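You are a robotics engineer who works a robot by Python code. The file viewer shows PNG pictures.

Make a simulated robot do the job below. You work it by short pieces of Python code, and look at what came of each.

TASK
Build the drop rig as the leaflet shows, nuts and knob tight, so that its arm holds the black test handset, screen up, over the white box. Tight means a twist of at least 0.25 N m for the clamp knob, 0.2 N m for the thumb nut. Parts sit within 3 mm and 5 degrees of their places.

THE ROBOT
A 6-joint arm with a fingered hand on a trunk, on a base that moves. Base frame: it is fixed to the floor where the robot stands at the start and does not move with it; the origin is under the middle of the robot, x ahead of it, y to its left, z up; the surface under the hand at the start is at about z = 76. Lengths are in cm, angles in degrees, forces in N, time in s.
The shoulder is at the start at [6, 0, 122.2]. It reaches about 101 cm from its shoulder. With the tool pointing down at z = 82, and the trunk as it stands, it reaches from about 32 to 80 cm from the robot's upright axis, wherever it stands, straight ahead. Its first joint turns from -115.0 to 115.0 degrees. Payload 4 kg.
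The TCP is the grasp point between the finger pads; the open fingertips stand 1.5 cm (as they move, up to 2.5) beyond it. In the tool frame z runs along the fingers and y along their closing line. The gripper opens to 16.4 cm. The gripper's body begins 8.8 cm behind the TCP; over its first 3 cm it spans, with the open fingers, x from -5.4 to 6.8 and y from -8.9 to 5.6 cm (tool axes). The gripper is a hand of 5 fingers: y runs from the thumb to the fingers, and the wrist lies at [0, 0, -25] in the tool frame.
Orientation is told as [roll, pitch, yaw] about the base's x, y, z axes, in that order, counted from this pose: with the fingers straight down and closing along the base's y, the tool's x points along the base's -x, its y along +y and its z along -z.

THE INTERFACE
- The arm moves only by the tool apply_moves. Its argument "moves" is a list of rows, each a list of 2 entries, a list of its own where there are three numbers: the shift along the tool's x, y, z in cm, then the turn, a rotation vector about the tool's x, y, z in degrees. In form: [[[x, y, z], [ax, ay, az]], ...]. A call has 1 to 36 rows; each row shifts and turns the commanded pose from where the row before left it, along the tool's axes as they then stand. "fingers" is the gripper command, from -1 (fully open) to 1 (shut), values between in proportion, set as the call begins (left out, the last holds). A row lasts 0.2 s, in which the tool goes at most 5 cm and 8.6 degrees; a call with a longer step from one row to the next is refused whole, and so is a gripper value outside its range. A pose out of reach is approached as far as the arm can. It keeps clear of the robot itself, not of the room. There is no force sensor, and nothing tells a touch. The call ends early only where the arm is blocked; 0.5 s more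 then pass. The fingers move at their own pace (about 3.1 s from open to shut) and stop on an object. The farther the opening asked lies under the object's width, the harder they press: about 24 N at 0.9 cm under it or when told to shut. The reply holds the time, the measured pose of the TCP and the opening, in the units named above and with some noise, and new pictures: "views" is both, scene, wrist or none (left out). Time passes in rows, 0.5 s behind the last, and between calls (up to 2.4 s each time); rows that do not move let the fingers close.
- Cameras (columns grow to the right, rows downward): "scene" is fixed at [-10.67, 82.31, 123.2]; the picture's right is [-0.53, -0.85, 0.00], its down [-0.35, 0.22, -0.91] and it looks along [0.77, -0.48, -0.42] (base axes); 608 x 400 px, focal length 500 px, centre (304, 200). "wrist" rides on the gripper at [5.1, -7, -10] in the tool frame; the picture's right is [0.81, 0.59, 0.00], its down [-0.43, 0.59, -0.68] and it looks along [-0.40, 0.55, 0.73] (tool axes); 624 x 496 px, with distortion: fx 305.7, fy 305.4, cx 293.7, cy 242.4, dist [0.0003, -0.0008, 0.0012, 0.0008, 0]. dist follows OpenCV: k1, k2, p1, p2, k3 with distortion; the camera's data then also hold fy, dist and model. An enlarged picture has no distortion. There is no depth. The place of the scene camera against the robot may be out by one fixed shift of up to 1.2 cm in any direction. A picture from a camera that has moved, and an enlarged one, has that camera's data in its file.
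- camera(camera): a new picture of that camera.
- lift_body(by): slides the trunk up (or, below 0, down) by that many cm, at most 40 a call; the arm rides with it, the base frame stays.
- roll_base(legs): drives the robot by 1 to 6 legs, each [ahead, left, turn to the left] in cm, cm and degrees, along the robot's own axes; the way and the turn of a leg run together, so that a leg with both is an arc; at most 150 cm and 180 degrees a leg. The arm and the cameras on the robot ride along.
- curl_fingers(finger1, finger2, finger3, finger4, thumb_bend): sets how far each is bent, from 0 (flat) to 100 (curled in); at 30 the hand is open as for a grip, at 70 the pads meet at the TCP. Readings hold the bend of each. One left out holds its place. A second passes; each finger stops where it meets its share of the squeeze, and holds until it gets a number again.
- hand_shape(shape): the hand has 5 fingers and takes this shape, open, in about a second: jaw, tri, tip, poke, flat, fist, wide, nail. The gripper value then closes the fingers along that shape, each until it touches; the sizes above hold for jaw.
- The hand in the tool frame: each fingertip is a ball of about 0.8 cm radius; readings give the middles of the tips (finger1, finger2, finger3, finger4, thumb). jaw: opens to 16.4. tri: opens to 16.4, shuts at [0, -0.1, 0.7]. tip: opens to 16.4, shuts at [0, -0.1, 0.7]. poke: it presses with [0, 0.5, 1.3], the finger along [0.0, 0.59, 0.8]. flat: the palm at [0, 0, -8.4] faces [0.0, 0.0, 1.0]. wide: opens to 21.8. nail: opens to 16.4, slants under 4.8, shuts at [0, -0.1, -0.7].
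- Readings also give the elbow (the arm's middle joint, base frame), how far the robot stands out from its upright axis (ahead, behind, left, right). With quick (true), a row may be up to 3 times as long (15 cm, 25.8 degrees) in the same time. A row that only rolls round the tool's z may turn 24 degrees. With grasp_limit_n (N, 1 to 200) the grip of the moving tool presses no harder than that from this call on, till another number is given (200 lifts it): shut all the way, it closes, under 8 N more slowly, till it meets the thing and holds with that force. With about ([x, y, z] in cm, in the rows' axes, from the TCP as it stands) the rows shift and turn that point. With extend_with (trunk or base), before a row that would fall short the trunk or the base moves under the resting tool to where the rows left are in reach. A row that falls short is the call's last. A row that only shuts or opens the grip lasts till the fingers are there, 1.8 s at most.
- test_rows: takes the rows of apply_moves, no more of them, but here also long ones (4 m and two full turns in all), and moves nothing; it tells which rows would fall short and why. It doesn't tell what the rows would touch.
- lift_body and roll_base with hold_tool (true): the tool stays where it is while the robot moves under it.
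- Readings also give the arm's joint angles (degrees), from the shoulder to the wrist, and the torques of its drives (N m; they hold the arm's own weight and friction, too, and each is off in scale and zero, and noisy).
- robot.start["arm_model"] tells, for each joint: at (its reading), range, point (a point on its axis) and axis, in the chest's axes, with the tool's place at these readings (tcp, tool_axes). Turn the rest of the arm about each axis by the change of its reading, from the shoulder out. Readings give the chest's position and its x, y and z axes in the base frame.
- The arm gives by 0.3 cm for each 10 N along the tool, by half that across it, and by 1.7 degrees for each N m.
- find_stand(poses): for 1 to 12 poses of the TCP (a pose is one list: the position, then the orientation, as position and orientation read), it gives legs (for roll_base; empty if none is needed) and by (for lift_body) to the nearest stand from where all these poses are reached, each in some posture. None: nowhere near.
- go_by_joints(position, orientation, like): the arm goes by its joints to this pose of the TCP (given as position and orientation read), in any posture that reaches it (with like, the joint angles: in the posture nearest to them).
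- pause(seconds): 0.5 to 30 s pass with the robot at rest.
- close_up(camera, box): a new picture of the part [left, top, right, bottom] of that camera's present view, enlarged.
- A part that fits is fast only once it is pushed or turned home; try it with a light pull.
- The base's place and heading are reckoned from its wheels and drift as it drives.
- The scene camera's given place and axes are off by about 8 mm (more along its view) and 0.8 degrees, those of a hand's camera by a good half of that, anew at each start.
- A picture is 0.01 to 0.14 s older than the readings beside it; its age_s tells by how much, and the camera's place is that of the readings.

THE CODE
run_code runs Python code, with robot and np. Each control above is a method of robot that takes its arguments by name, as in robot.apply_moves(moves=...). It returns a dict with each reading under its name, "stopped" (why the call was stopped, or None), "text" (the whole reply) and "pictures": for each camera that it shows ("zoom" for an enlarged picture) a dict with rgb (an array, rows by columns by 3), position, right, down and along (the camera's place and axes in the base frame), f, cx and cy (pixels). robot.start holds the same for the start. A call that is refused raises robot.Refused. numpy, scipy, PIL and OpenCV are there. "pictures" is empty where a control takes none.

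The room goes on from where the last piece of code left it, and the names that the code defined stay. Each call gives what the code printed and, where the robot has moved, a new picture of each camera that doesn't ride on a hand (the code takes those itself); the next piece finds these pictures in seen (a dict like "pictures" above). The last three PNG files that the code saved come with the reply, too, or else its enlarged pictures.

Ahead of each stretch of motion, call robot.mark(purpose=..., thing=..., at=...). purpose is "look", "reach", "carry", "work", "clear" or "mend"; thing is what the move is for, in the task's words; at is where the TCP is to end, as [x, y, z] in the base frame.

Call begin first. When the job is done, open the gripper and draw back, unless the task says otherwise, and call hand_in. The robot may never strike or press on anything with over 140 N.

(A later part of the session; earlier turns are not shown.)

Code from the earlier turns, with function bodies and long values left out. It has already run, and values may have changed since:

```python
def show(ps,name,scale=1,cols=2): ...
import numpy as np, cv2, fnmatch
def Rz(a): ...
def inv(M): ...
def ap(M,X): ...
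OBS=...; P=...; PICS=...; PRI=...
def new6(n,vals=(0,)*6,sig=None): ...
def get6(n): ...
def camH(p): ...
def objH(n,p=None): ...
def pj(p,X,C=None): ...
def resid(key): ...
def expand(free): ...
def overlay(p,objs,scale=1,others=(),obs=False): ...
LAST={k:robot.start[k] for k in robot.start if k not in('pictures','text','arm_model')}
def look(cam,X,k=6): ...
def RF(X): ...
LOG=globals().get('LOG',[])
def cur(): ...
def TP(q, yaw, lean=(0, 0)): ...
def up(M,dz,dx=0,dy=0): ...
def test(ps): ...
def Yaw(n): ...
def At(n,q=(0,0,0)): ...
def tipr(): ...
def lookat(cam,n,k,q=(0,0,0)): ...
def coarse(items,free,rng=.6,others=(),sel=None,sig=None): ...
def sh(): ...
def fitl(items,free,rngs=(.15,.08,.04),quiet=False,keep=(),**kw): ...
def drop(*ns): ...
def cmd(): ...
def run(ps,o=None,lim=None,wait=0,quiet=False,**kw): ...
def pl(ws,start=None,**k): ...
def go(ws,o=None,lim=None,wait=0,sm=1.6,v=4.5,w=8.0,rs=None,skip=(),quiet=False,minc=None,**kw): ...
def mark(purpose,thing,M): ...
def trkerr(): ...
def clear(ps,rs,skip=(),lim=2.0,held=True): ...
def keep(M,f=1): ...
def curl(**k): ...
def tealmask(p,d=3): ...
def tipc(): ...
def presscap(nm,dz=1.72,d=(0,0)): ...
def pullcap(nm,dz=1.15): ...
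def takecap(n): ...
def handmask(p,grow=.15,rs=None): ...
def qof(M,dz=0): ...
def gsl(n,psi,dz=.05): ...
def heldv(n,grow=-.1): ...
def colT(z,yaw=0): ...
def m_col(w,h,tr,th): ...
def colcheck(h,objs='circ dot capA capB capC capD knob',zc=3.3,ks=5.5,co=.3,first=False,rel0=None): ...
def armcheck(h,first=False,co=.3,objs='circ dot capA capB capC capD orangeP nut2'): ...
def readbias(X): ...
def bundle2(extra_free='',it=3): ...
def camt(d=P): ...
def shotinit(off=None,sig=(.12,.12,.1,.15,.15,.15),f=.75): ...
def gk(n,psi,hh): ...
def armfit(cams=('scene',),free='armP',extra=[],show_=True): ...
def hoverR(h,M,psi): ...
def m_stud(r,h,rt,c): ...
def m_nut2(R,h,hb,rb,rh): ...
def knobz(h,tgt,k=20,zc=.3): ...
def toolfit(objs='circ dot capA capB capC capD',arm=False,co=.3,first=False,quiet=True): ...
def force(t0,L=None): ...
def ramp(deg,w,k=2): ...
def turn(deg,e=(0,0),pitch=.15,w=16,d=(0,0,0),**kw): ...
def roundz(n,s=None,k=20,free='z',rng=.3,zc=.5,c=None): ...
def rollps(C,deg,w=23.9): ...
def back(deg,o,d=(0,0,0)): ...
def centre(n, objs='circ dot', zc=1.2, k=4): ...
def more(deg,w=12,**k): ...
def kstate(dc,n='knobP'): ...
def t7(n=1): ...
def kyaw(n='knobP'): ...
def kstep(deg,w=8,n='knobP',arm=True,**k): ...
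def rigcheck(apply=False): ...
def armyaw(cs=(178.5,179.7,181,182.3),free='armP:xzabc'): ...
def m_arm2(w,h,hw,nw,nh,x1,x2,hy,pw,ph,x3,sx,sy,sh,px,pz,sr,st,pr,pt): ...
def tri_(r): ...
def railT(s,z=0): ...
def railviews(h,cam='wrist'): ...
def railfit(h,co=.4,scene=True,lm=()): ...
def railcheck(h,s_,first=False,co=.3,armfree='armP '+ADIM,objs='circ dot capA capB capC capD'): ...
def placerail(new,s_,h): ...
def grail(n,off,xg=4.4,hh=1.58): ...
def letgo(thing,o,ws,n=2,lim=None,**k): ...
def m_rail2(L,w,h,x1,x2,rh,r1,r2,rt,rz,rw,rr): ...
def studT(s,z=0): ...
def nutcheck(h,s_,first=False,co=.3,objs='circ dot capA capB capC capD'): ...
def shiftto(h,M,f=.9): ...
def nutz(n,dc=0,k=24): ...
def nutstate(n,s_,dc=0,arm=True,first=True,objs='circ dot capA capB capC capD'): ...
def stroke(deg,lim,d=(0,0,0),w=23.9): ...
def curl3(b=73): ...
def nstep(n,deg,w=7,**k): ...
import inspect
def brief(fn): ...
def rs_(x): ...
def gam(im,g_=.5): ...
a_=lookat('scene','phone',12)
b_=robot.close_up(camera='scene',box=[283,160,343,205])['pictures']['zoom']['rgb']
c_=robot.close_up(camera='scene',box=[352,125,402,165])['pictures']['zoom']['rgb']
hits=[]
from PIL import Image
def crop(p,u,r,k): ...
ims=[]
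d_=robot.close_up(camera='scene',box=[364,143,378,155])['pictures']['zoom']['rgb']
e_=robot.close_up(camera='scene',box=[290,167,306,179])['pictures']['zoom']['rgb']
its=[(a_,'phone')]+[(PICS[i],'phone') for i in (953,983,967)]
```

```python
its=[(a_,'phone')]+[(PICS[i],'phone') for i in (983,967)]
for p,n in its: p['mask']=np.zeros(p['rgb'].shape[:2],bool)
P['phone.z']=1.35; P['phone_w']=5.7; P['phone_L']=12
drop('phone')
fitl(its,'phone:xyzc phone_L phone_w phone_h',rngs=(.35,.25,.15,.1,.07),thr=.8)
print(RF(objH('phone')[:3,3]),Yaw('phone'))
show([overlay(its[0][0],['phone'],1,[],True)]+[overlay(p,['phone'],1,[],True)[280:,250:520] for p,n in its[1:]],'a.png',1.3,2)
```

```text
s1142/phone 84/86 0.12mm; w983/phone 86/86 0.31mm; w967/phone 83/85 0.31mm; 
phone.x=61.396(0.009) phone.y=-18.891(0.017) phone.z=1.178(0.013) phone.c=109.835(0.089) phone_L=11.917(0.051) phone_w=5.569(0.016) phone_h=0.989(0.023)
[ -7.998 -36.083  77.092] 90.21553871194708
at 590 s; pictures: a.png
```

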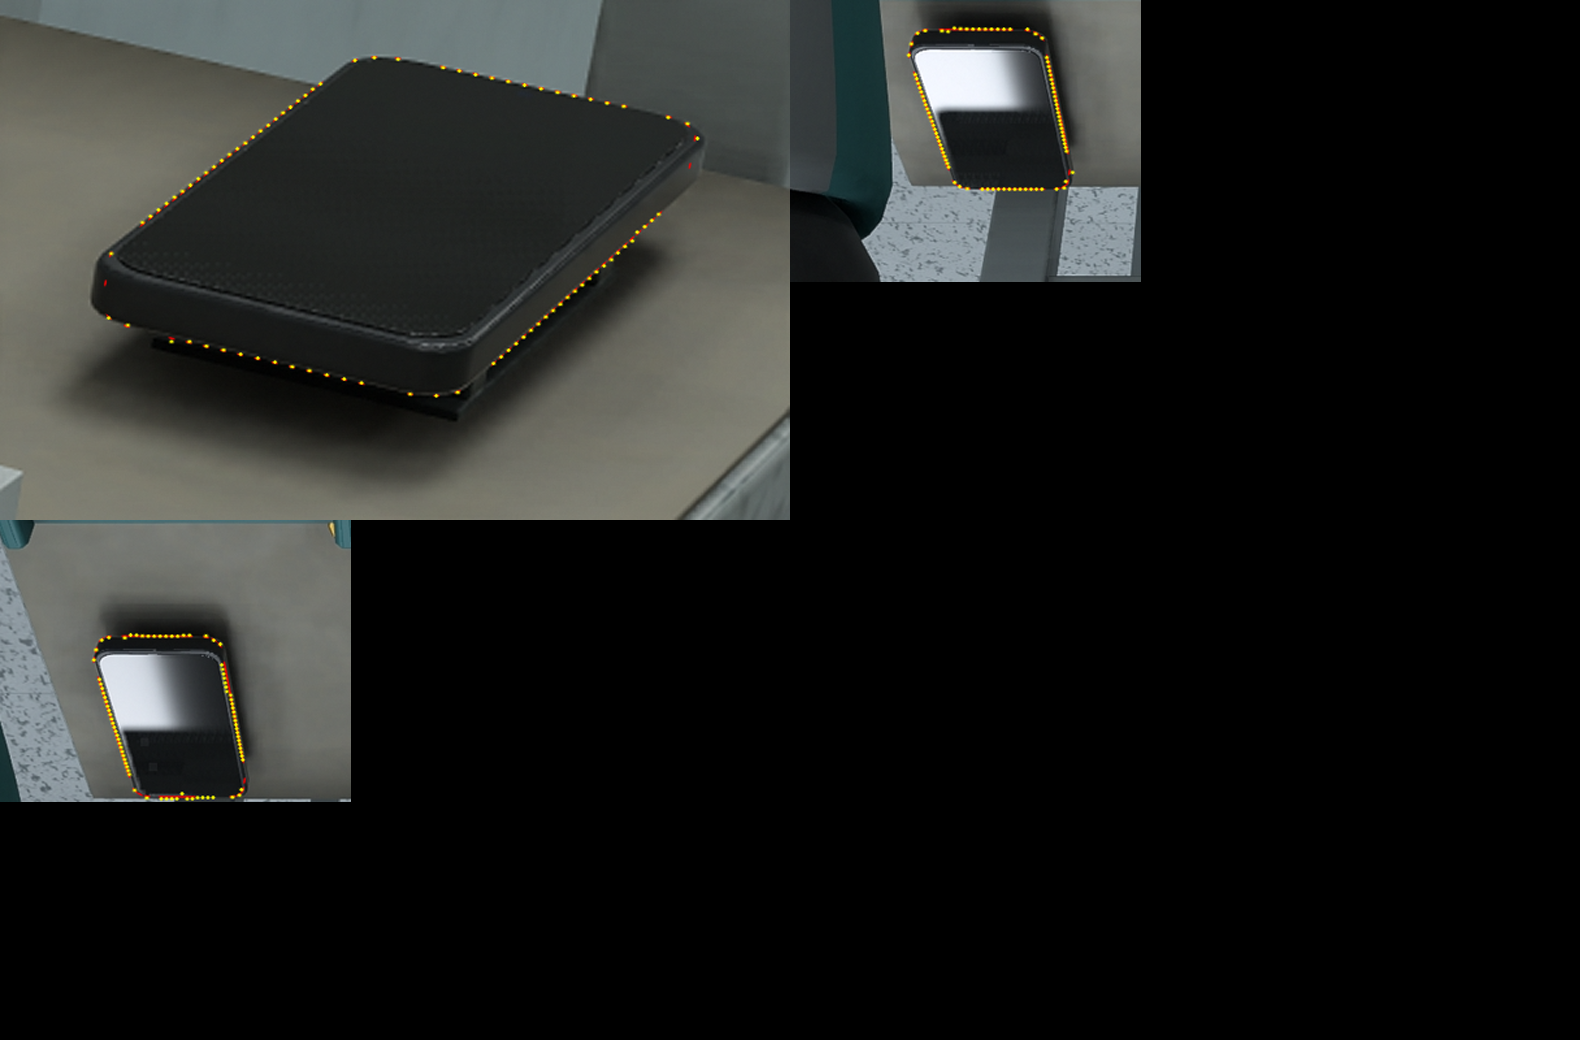

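```python
drop('phone')
def cropk(p,X,r,g_=.45,size=440):
    u=pj(p,X); x0,y0=int(max(u[0]-r,0)),int(max(u[1]-r,0)); im=p['rgb'][y0:y0+2*r,x0:x0+2*r]; out=np.zeros((2*r,2*r,3),np.uint8); out[:im.shape[0],:im.shape[1]]=im
    return np.array(Image.fromarray(gam(out,g_)).resize((size,size),Image.BICUBIC))
Mp_=objH('phone')
ims=[cropk(PICS[i],ap(Mp_,[sx*5.3,0,1]),60) for sx in (1,-1) for i in (983,967)]
e1=look('scene',ap(Mp_,[-5.3,0,1]),25); e2=look('scene',ap(Mp_,[5.3,0,1]),25)
show(ims+[gam(e2['rgb'],.45),gam(e1['rgb'],.45)],'a.png',1,2)
for l in LOG:
    if l['shape']=='fingers':
        f_=np.array(l['fingertips']); print(l['shot'],l['bend'],np.hypot(f_[:,0],f_[:,1]).round(2),f_[:,2])
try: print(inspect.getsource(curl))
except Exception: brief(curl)
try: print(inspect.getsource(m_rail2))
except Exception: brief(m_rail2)
print({k:round(float(v),3) for k,v in P.items() if k.startswith(('rail_','arm_'))})
```

```text
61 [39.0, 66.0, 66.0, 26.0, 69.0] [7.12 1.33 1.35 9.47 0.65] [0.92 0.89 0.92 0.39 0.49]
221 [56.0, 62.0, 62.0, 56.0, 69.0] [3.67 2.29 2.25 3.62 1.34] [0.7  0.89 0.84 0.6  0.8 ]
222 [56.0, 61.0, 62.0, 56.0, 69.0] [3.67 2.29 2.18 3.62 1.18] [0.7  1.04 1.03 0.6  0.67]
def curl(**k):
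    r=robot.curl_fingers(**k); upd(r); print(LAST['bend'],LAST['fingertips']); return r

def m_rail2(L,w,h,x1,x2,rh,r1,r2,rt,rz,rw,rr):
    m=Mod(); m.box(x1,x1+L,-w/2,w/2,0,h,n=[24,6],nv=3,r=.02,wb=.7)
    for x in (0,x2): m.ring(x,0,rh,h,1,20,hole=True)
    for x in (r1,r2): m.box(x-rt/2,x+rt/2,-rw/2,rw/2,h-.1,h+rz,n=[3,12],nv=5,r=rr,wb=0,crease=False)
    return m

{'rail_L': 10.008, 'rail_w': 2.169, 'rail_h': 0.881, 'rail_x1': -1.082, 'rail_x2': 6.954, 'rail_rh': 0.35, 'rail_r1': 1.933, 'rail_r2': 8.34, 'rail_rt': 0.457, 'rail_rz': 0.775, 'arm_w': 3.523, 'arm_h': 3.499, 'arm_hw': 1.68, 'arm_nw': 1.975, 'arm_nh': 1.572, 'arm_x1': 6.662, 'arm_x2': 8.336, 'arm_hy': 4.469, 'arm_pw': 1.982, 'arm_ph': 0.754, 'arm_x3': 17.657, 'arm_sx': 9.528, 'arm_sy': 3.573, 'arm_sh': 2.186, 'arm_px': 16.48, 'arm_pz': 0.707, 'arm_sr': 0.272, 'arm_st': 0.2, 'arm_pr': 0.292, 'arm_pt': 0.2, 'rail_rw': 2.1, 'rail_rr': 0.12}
at 590 s; pictures: a.png
```

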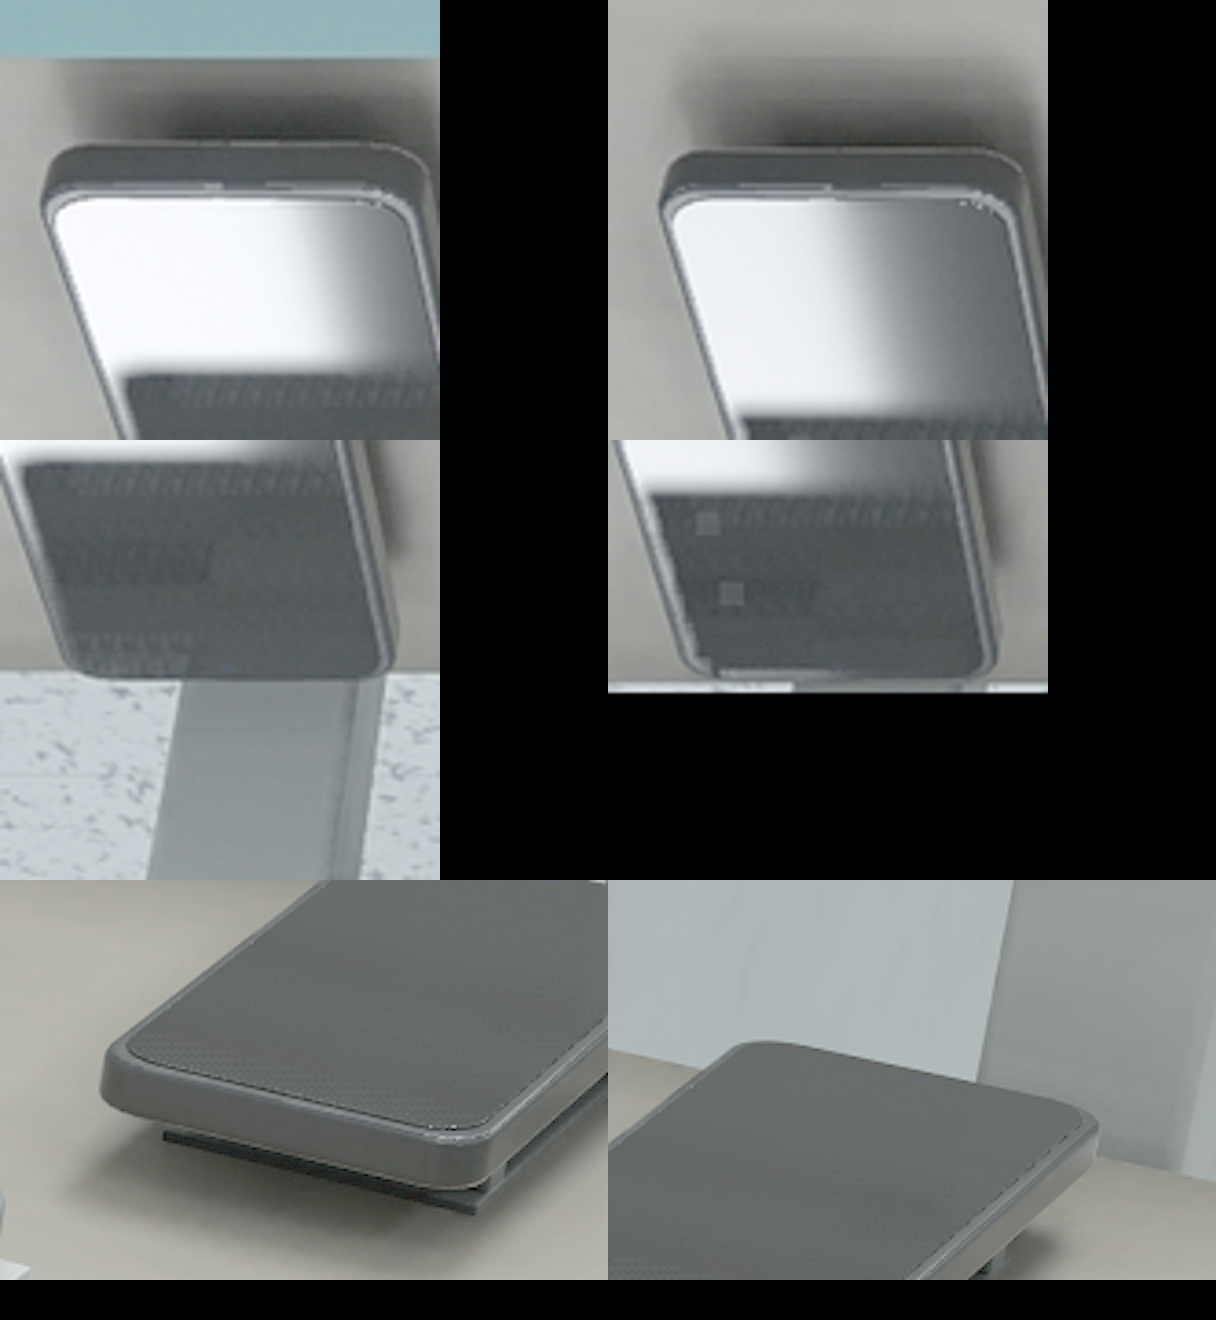

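```python
B_=[];Rr=[];Zz=[]
for l in LOG:
    if l['shape']=='jaw':
        f_=np.array(l['fingertips']); B_+=list(l['bend']); Rr+=list(np.hypot(f_[:,0],f_[:,1])); Zz+=list(f_[:,2])
B_,Rr,Zz=map(np.array,(B_,Rr,Zz)); pb=np.polyfit(Rr,B_,2); pz=np.polyfit(Rr,Zz,3)
print(len(B_),np.std(np.polyval(pb,Rr)-B_)); 
for r_ in (1.3,1.64,2.5,5.3,5.73,6.45,6.6,7.05,7.8): print(r_,round(np.polyval(pb,r_),1),round(np.polyval(pz,r_),2))
YC=-2.2
def gph(dz=0):
    x,y=At('phone')[:2]; psi=Yaw('phone')-360; d=Rz(psi)@[0,-YC,0]
    return TP([x+d[0],y+d[1],P['table.z']+P['phone.z']+P['phone_h']/2-.05+.85+dz],psi)
g=gph(); print(RF(g[:3,3]), (inv(g)@objH('phone'))[:3].round(2))
C=cmd(); Th=gph(3.6)
ws=[(up(C,1.5),1.5),TP([3.6,-4.5,100.5],-45),TP([-2,-17,100],-125),TP([-8.5,-32,90],-215),(Th,3)]
ps=pl(ws,w=8.4); print(len(ps),clear(ps,tri_(2.9),('nutR',),3)); test([C,C]+ps)
from itertools import islice
print([qof(p_)[0] for p_ in ps[::8]])
```

```text
910 0.6896284277828911
1.3 67.5 0.66
1.64 65.9 0.63
2.5 61.8 0.6
5.3 48.2 0.77
5.73 46.1 0.8
6.45 42.5 0.84
6.6 41.8 0.85
7.05 39.6 0.85
7.8 35.9 0.83
[-10.198 -36.091  78.386] [[-1.   -0.    0.    0.  ]
 [-0.    1.    0.   -2.2 ]
 [ 0.    0.   -1.    1.29]]
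rows 31 clear {'phone': (2.27, 31.0, 34), 'armP': (0.56, 0.0, 20), 'knobP': (1.86, 0.0, 17), 'railL': (1.89, 0.0, 12), 'railR': (0.46, 0.0, 34), 'nutL': (0.56, 0.0, 12)}
32 {'phone': (2.27, 31.0, 34), 'armP': (0.56, 0.0, 20), 'knobP': (1.86, 0.0, 17), 'railL': (1.89, 0.0, 12), 'railR': (0.46, 0.0, 34), 'nutL': (0.56, 0.0, 12)}
every row is in reach
fingertips at the last pose, as now bent (base frame): [[65.8, -27.7, 81.8], [58.5, -21.1, 81.3], [57.9, -19.5, 81.4], [59.2, -10.4, 81.5], [61.3, -19.1, 81.4]]
[[29, 17, 110, 0, 54, -85], [38, 15, 105, 0, 60, -43], [50, 23, 99, 0, 58, 12], [61, 38, 88, 0, 55, -292]]
at 590 s; pictures: scene
```

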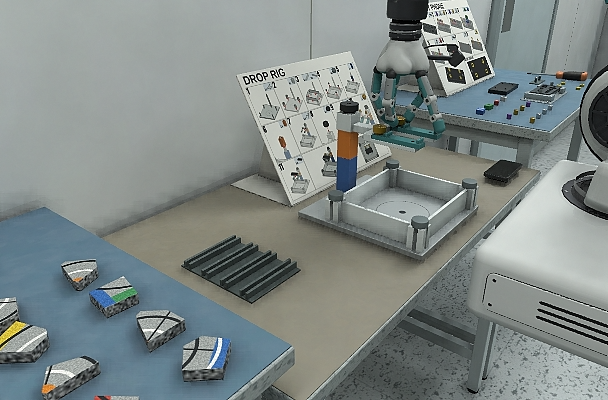

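```python
letgo('thumb nut',4.2,[(up(C,1.5),1.5),TP([3.6,-4.5,100.5],-45)],n=2,lim=12,sm=1.2)
ps=pl([TP([-2,-17,100],-125),TP([-8.5,-32,90],-215),(Th,3)],w=8.4); print(len(ps),clear(ps,tri_(2.9),(),3))
mark('reach','test handset',Th); run(ps)
def bends(rt,rf,re): 
    b=lambda r:float(round(np.polyval(pb,r),1))
    return dict(finger1=b(re),finger2=b(rf),finger3=b(rf),finger4=b(re),thumb_bend=b(rt))
print(bends(6.55,2.6,7.85)); curl(**bends(6.55,2.6,7.85)); print(tipr().round(2))
```

```text
t593.7 RF[  3.6  -4.5 100.5] yaw-45.0 dev[ 0.1  -0.18  0.01] rot[ 0.07 -0.07  0.23] open4.20 q[31, 13, 107, 0, 60, -75] tq[0.78, -16.6, -7.4, -0.16, -0.18, -0.08] 
rows 29 clear {'phone': (2.27, 29.0, 34)}
30 {'phone': (2.27, 29.0, 34)}
t600.0 RF[-10.2  -36.09  81.99] yaw90.2 dev[ 0.19 -0.29 -0.24] rot[0.2  0.1  0.32] open4.20 q[64, 49, 80, 0, 51, 116] tq[0.75, -26.7, -7.52, -0.18, -0.5, 0.05] 
{'finger1': 35.6, 'finger2': 61.3, 'finger3': 61.3, 'finger4': 35.6, 'thumb_bend': 42.1}
t601.9 RF[-10.2  -36.09  81.99] yaw90.2 dev[ 0.26 -0.25  0.02] rot[0.1  0.   0.32] open9.10 q[64, 49, 80, 0, 51, 117] tq[0.46, -25.53, -6.55, -0.19, 0.0, 0.04] 
[17.0, 61.0, 61.0, 13.0, 43.0] [[10.11, -3.32, -0.23], [1.66, 2.17, 0.72], [-1.47, 2.17, 0.61], [-10.37, -3.35, -0.26], [-0.02, -6.53, 0.7]]
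[10.64  2.73  2.62 10.9   6.53]
at 602 s; pictures: scene
```

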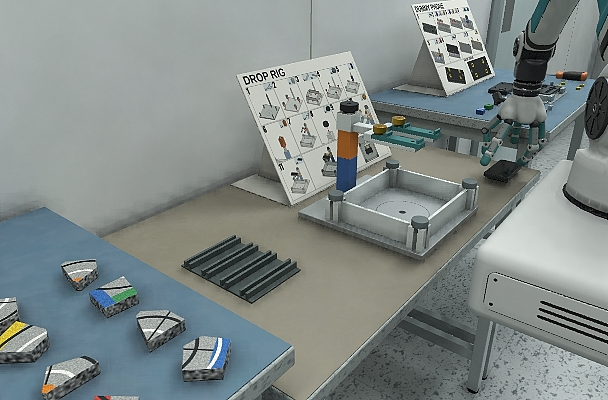

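```python
r=robot.camera(camera='wrist'); print([k for k in r if k not in('pictures','text')]); print(r.get('bend'),r.get('fingertips'),r.get('time'))
shotinit()
w_=look('wrist',objH('phone')[:3,3],1.3); s_=lookat('scene','phone',8)
show([gam(overlay(w_,['phone'],1,[],False),.7),overlay(s_,['phone'],1,[],False)],'a.png',1.1,2)
```

```text
['stopped', 'taken']
None None None
at 602 s; pictures: a.png
```

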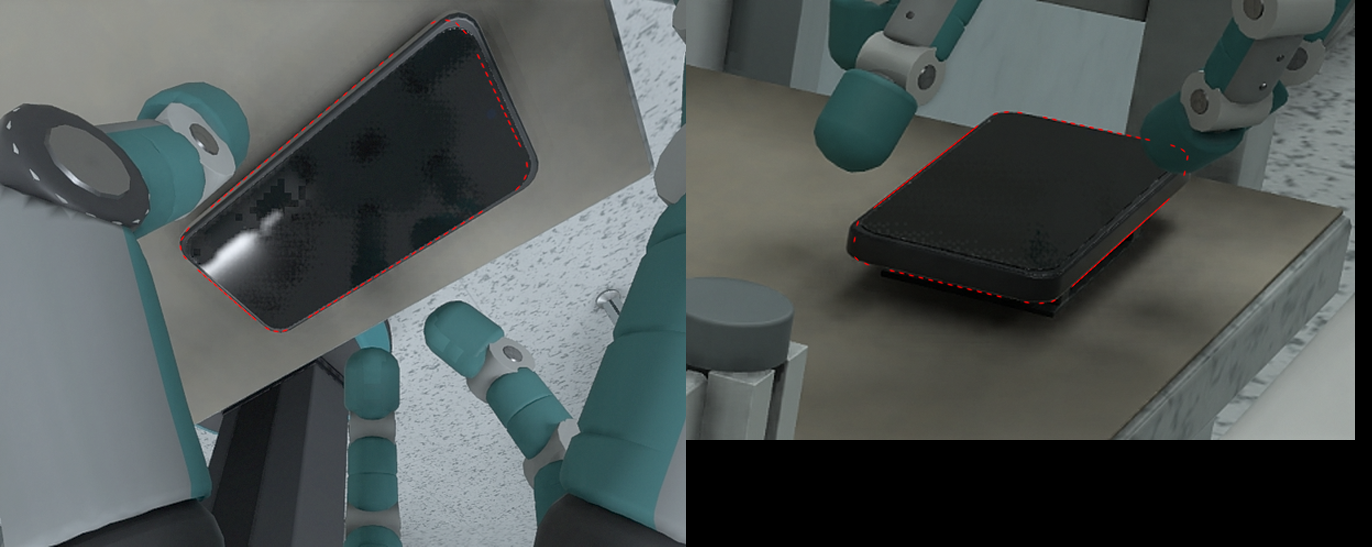

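```python
for p in (w_,s_): p['mask']=handmask(p,-.2); tealmask(p)
w2_=lookat('wrist','phone',3,(-4,0,1)); w3_=lookat('wrist','phone',3,(4,0,1))
for p in (w2_,w3_): p['mask']=handmask(p,-.2); tealmask(p)
new6('phone',get6('phone'),sig=(.3,.3,.2,1,1,1))
PRI['phone_L']=(12,.3); PRI['phone_w']=(5.57,.1); PRI['phone_h']=(.99,.1)
its=[(w2_,'phone'),(w3_,'phone'),(a_,'phone')]
fitl(its,sh()+' phone:xyzc phone_L phone_w phone_h',rngs=(.25,.15,.1,.06),thr=.8)
print(RF(objH('phone')[:3,3]),Yaw('phone')); trkerr()
show([gam(overlay(p,['phone'],1,[],True),.7) for p,n in its],'a.png',1.1,2)
```

```text
w1147/phone 36/38 0.02mm; w1148/phone 39/42 0.03mm; s1142/phone 83/86 0.05mm; 
s262.x=0.099(0.066) s262.y=0.353(0.086) s262.z=-0.088(0.048) s262.a=0.129(0.136) s262.b=0.036(0.144) s262.c=0.160(0.101) phone.x=61.458(0.059) phone.y=-18.981(0.084) phone.z=1.117(0.040) phone.c=109.602(0.093) phone_L=11.740(0.045) phone_w=5.590(0.021) phone_h=1.030(0.022)
[ -7.97  -36.188  77.031] 89.98285844050712
true-cmd [ 0.21   0.3   -0.089] [ 0.13 -0.01  0.16] true-read [-0.05  0.55 -0.11] [ 0.03 -0.01 -0.16]
at 602 s; pictures: a.png
```

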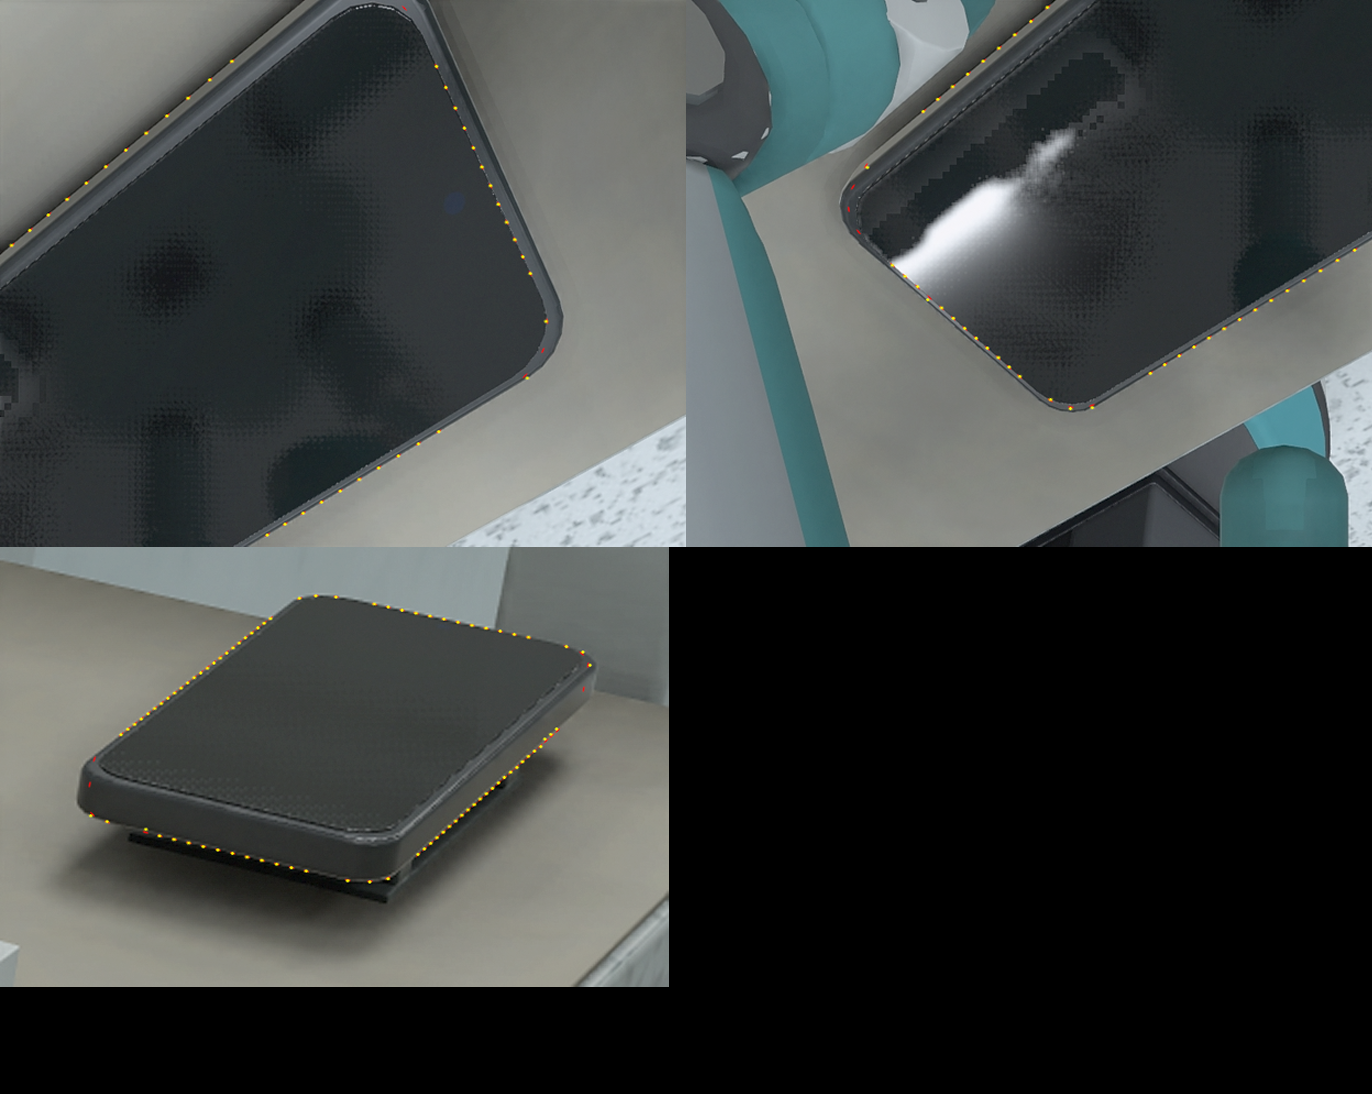

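```python
drop('phone')
def flat(p,lo=72):
    q={k:v for k,v in p.items() if k in('position','right','down','along','f','cx','cy','cam','C','epoch','shot','T','mask','dist','fy')}; q['rgb']=np.clip(p['rgb'],lo,150).astype(np.uint8); q['id']=len(PICS); PICS.append(q); return q
print(w2_['rgb'][180,470],w2_['rgb'][190,500],w2_['rgb'][100,560],w2_['rgb'][130,130],w2_['rgb'][130,110], [k for k in w2_])
f2_,f3_=flat(w2_),flat(w3_)
P['phone_L']=12.0; d=Rz(P['rig.c'])@[0,-.12,0]; P['phone.x']+=d[0]; P['phone.y']+=d[1]
its=[(f2_,'phone'),(f3_,'phone'),(a_,'phone')]
fitl(its,sh()+' phone:xyzc phone_L phone_w phone_h',rngs=(.2,.12,.06),thr=.8)
print(RF(objH('phone')[:3,3]),Yaw('phone')); trkerr()
show([gam(overlay(p,['phone'],1,[],True),.7) for p,n in its],'a.png',1.1,2)
```

```text
[83 84 80] [98 99 93] [87 89 84] [71 71 67] [47 48 45] ['position', 'right', 'down', 'along', 'f', 'cx', 'cy', 'age_s', 'rgb', 'cam', 'id', 'C', 'epoch', 'shot', 'T', 'mask', 'teal', 'blur']
w1149/phone 23/37 0.02mm; w1150/phone 36/42 0.03mm; s1142/phone 85/86 0.03mm; 
s262.x=0.168(0.067) s262.y=0.373(0.086) s262.z=0.013(0.049) s262.a=0.131(0.139) s262.b=0.026(0.146) s262.c=0.175(0.113) phone.x=61.487(0.059) phone.y=-19.019(0.084) phone.z=1.165(0.040) phone.c=109.574(0.092) phone_L=12.087(0.045) phone_w=5.681(0.019) phone_h=0.905(0.022)
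[ -7.955 -36.234  77.08 ] 89.95478991918212
true-cmd [0.282 0.296 0.012] [ 0.13 -0.02  0.17] true-read [ 0.02  0.55 -0.01] [ 0.03 -0.02 -0.14]
at 602 s; pictures: a.png
```

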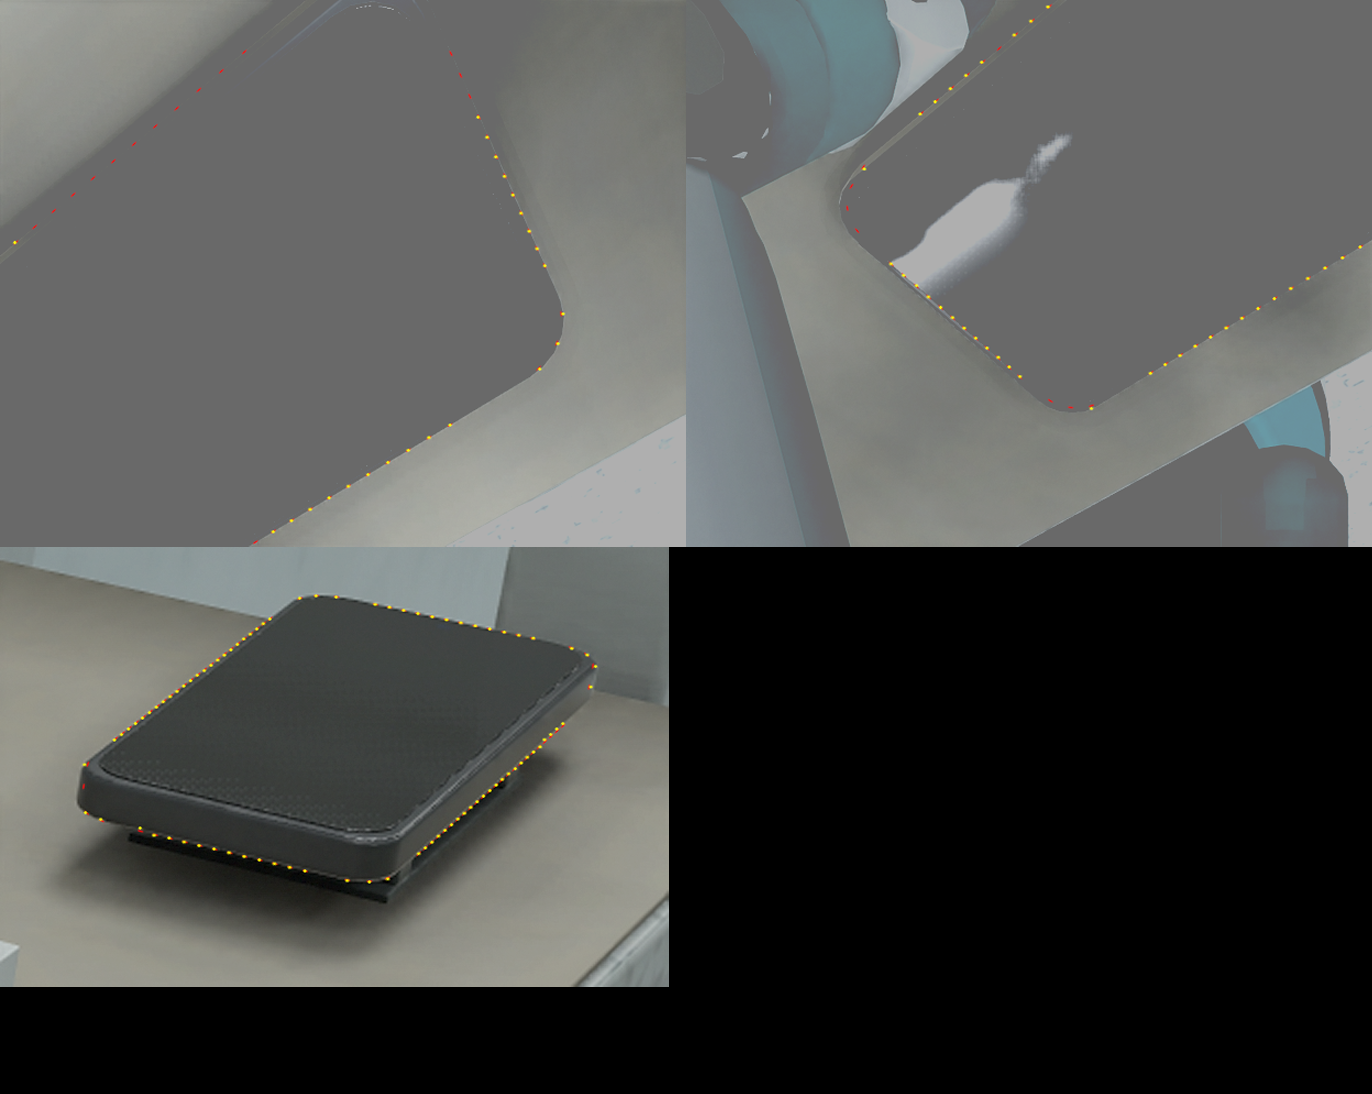

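```python
drop('phone')
P['phone_L']=12.22; d=Rz(P['rig.c'])@[0,.07,0]; P['phone.x']+=d[0]; P['phone.y']+=d[1]
its=[(w2_,'phone'),(w3_,'phone'),(a_,'phone')]
fitl(its,sh()+' phone:xyzc phone_L phone_w phone_h',rngs=(.06,.05,.04),thr=.8)
print(RF(objH('phone')[:3,3]),Yaw('phone')); trkerr(); print('in tool',(inv(cur())@objH('phone'))[:3].round(3))
show([gam(overlay(p,['phone'],1,[],True),.7) for p,n in its],'a.png',1.1,2)
```

```text
w1147/phone 37/37 0.01mm; w1148/phone 39/42 0.02mm; s1142/phone 85/86 0.02mm; 
s262.x=0.174(0.066) s262.y=0.347(0.086) s262.z=0.052(0.041) s262.a=0.118(0.132) s262.b=0.015(0.143) s262.c=0.191(0.096) phone.x=61.459(0.059) phone.y=-18.974(0.084) phone.z=1.216(0.040) phone.c=109.622(0.086) phone_L=12.245(0.037) phone_w=5.716(0.017) phone_h=0.845(0.018)
[ -7.966 -36.182  77.13 ] 90.00239669875963
true-cmd [0.279 0.27  0.051] [ 0.12 -0.02  0.19] true-read [0.02 0.52 0.03] [ 0.02 -0.03 -0.13]
in tool [[-1.    -0.007 -0.002  0.384]
 [-0.007  1.    -0.    -1.948]
 [ 0.002 -0.    -1.     4.907]]
at 602 s; pictures: a.png
```

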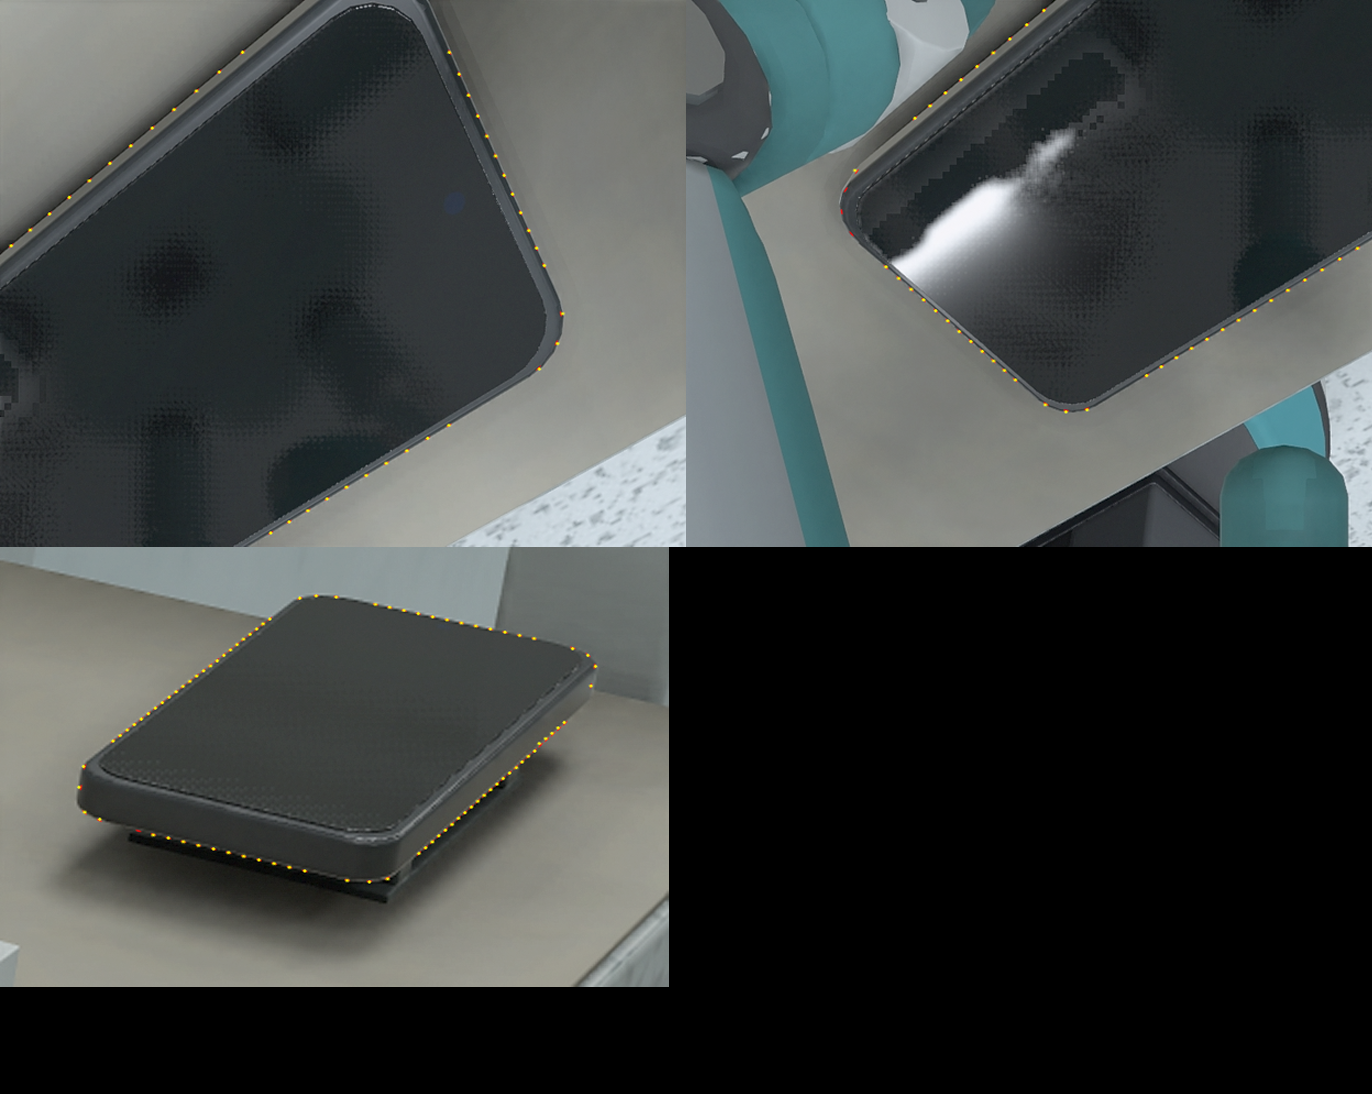

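```python
drop('phone'); 
g=gph(.08); Tg=keep(g,.9); print(RF(g[:3,3]),RF(Tg[:3,3]),RF(cmd()[:3,3]))
mark('reach','test handset',Tg)
go([(up(Tg,2.4),.6),(Tg,.9)],sm=1)
print(LAST['bend'],tipr().round(2),np.array(LAST['fingertips'])[:,2])
def phviews(n):
    a=lookat('wrist',n,2.6,(-3.8,0,1)); b=lookat('wrist',n,2.6,(3.8,0,1))
    for p in (a,b): p['mask']=handmask(p,-.1); tealmask(p)
    return [(a,n),(b,n)]
shotinit(); its=phviews('phone'); s_=lookat('scene','phone',10)
show([gam(overlay(p,['phone'],1,[],False),.7) for p,n in its]+[gam(s_['rgb'],.7)],'a.png',1.1,2)
```

```text
[-10.166 -36.182  78.432] [-10.417 -36.425  78.381] [-10.198 -36.091  81.986]
t603.4 RF[-10.42 -36.42  78.38] yaw89.8 dev[ 0.24 -0.2  -0.03] rot[-0.2  -0.32  0.1 ] open9.10 q[64, 52, 80, 0, 47, 117] tq[0.65, -26.34, -6.42, -0.12, -0.25, -0.05] 
[17.0, 61.0, 61.0, 13.0, 43.0] [10.64  2.73  2.62 10.9   6.65] [-0.23  0.72  0.61 -0.26  0.73]
at 603 s; pictures: scene, a.png
```

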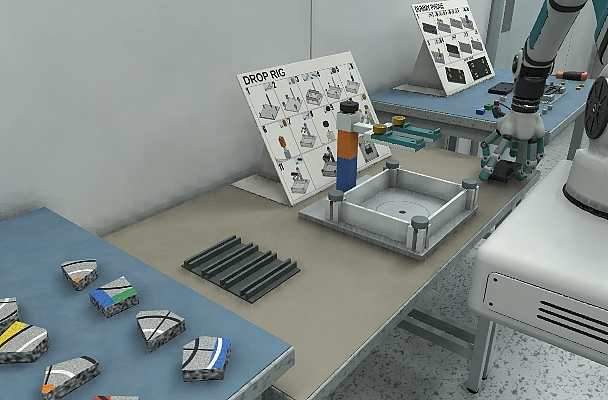

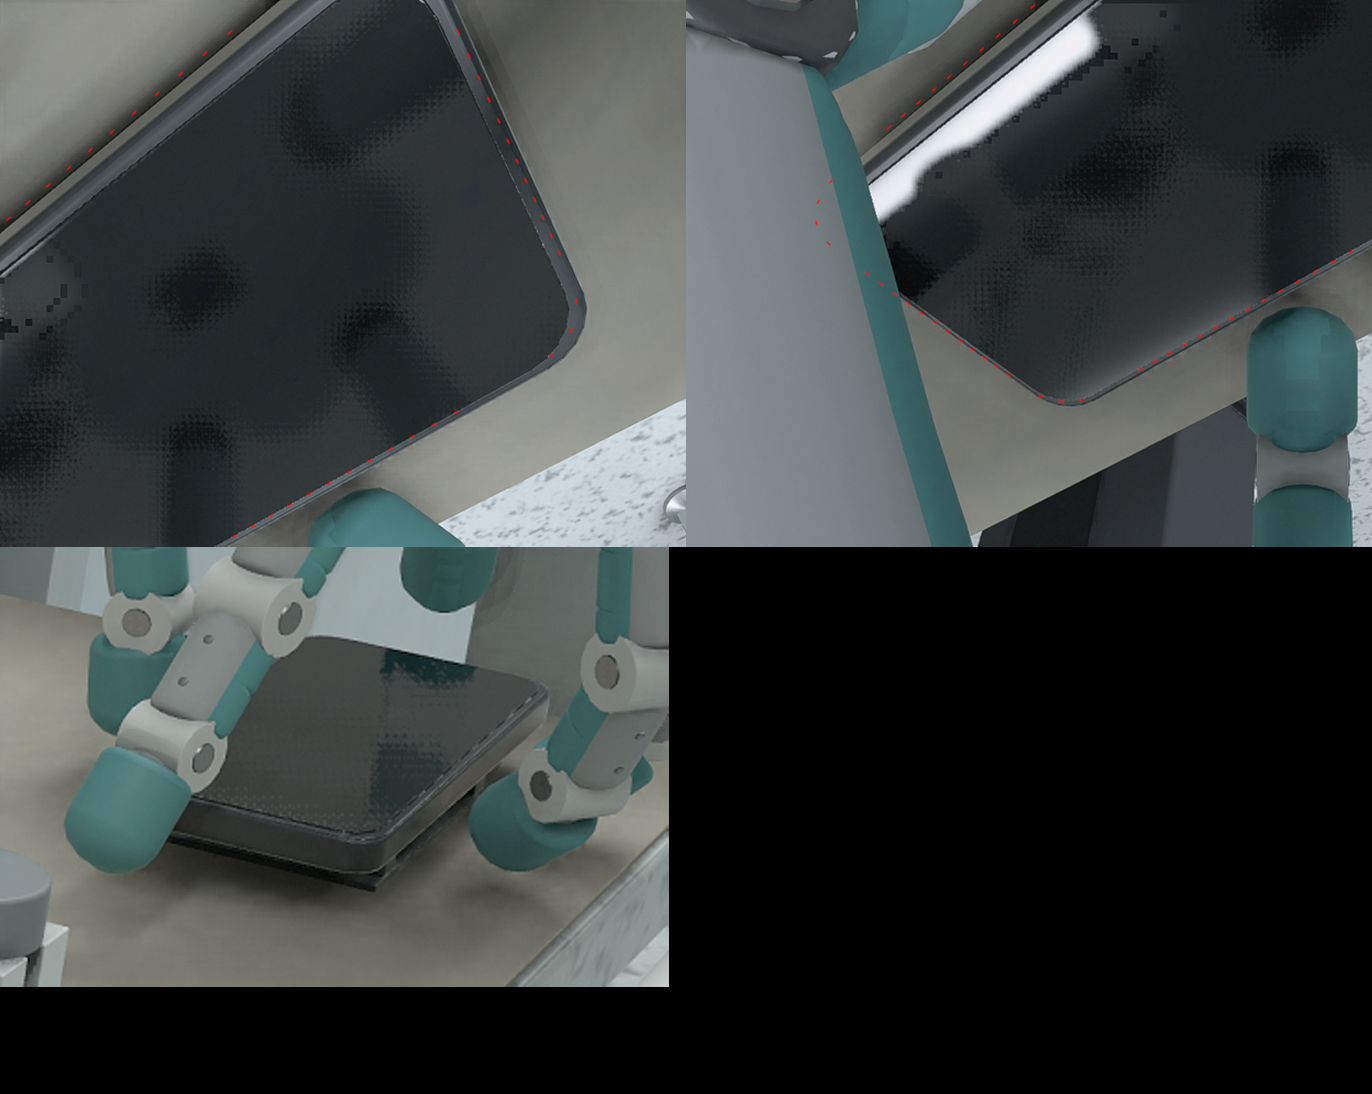

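```python
coarse(its,sh()+':xyz',.3)
fitl(its,sh(),rngs=(.08,.05,.04),thr=.8)
trkerr(); X=inv(cur())@objH('phone'); print('in tool',X[:3].round(3))
im3=overlay(s_,['phone'],1,[],False); im3=gam(im3,.7).copy()
import cv2
for t_ in LAST['fingertips']:
    u=pj(s_,ap(cur(),np.array(t_)+[0,0,.2])); rad=.8*s_['f']/np.linalg.norm(cur()[:3,3]-camH(s_)[:3,3]); cv2.circle(im3,(int(u[0]),int(u[1])),int(rad),(255,255,0),1)
show([gam(overlay(p,['phone'],1,[],True),.7) for p,n in its]+[im3],'a.png',1.1,2)
```

```text
shift wrist phone [ 0.08 -0.06] q4.0; shift wrist phone [0.11 0.02] q3.6; 
w1151/phone 36/38 0.07mm; w1152/phone 28/43 0.19mm; 
s263.x=0.148(0.006) s263.y=0.413(0.007) s263.z=0.183(0.014) s263.a=-0.315(0.121) s263.b=-0.285(0.148) s263.c=0.023(0.082)
true-cmd [0.277 0.341 0.182] [-0.39 -0.16  0.02] true-read [0.04 0.55 0.21] [-0.2   0.16 -0.08]
in tool [[-1.     0.003  0.009  0.08 ]
 [ 0.003  1.    -0.002 -2.171]
 [-0.009 -0.002 -1.     1.44 ]]
at 603 s; pictures: a.png
```

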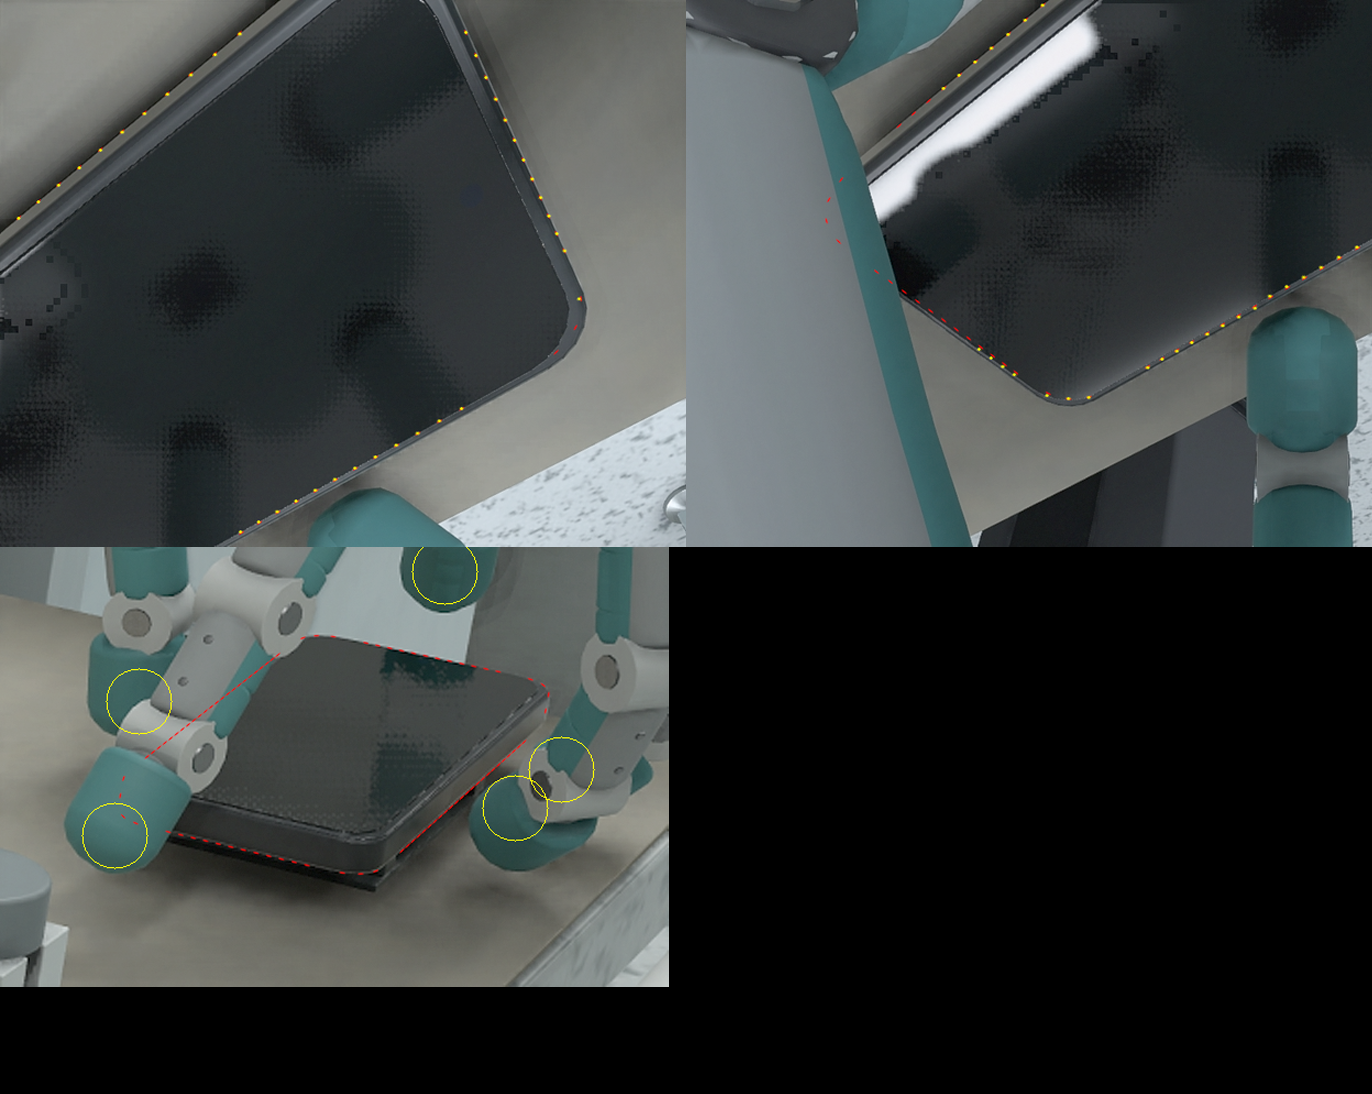

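```python
def phfit(its,free,starts,setter,rngs=(.05,.04)):
    res=[]
    v0={k:P[k] for k in expand(free)} if callable(expand) else None
    for st in starts:
        for k,v in v0.items(): P[k]=v
        setter(st)
        for p,n in its: OBS.pop((p['id'],n),None)
        ks=fitl(its,free,rngs=rngs,thr=.8,quiet=True); sc=sum((abs(resid(k)*OBS[k]['sc'])<.008).sum() for k in ks)
        res.append((sc,{k:P[k] for k in v0}))
    print([int(r_[0]) for r_ in res]); b=max(res,key=lambda x:x[0])
    for k,v in b[1].items(): P[k]=v
    for p,n in its: OBS.pop((p['id'],n),None)
    return fitl(its,free,rngs=(.03,.03),thr=.8)
shotinit(); s0=get6(sh()); print(s0)
def st_(d):
    w=Rz(P['rig.c'])@np.array(d)
    for k,v in zip('xyz',w): P[sh()+'.'+k]+=v
P[sh()+'.x'],P[sh()+'.y'],P[sh()+'.z']=.16,.38,.05
phfit(its,sh(),[(a,b,c) for a in(-.06,0,.06) for b in (-.06,0,.06) for c in (-.08,.02)],st_)
trkerr(); X=inv(cur())@objH('phone'); print('in tool',X[:3].round(3))
show([gam(overlay(p,['phone'],1,[],True),.7) for p,n in its],'a.png',1.1,2)
```

```text
[ 0.089  0.307  0.069 -0.064 -0.26  -0.002]
[43, 24, 46, 29, 32, 14, 42, 35, 46, 25, 29, 15, 30, 34, 40, 37, 33, 30]
w1151/phone 38/38 0.03mm; w1152/phone 26/43 0.06mm; 
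s263.x=0.127(0.005) s263.y=0.376(0.006) s263.z=-0.017(0.011) s263.a=0.017(0.109) s263.b=-0.256(0.147) s263.c=0.064(0.078)
true-cmd [ 0.245  0.313 -0.018] [-0.07 -0.25  0.06] true-read [0.01 0.52 0.01] [ 0.13  0.08 -0.04]
in tool [[-1.     0.002  0.003  0.062]
 [ 0.002  1.    -0.004 -2.202]
 [-0.003 -0.004 -1.     1.242]]
at 603 s; pictures: a.png
```

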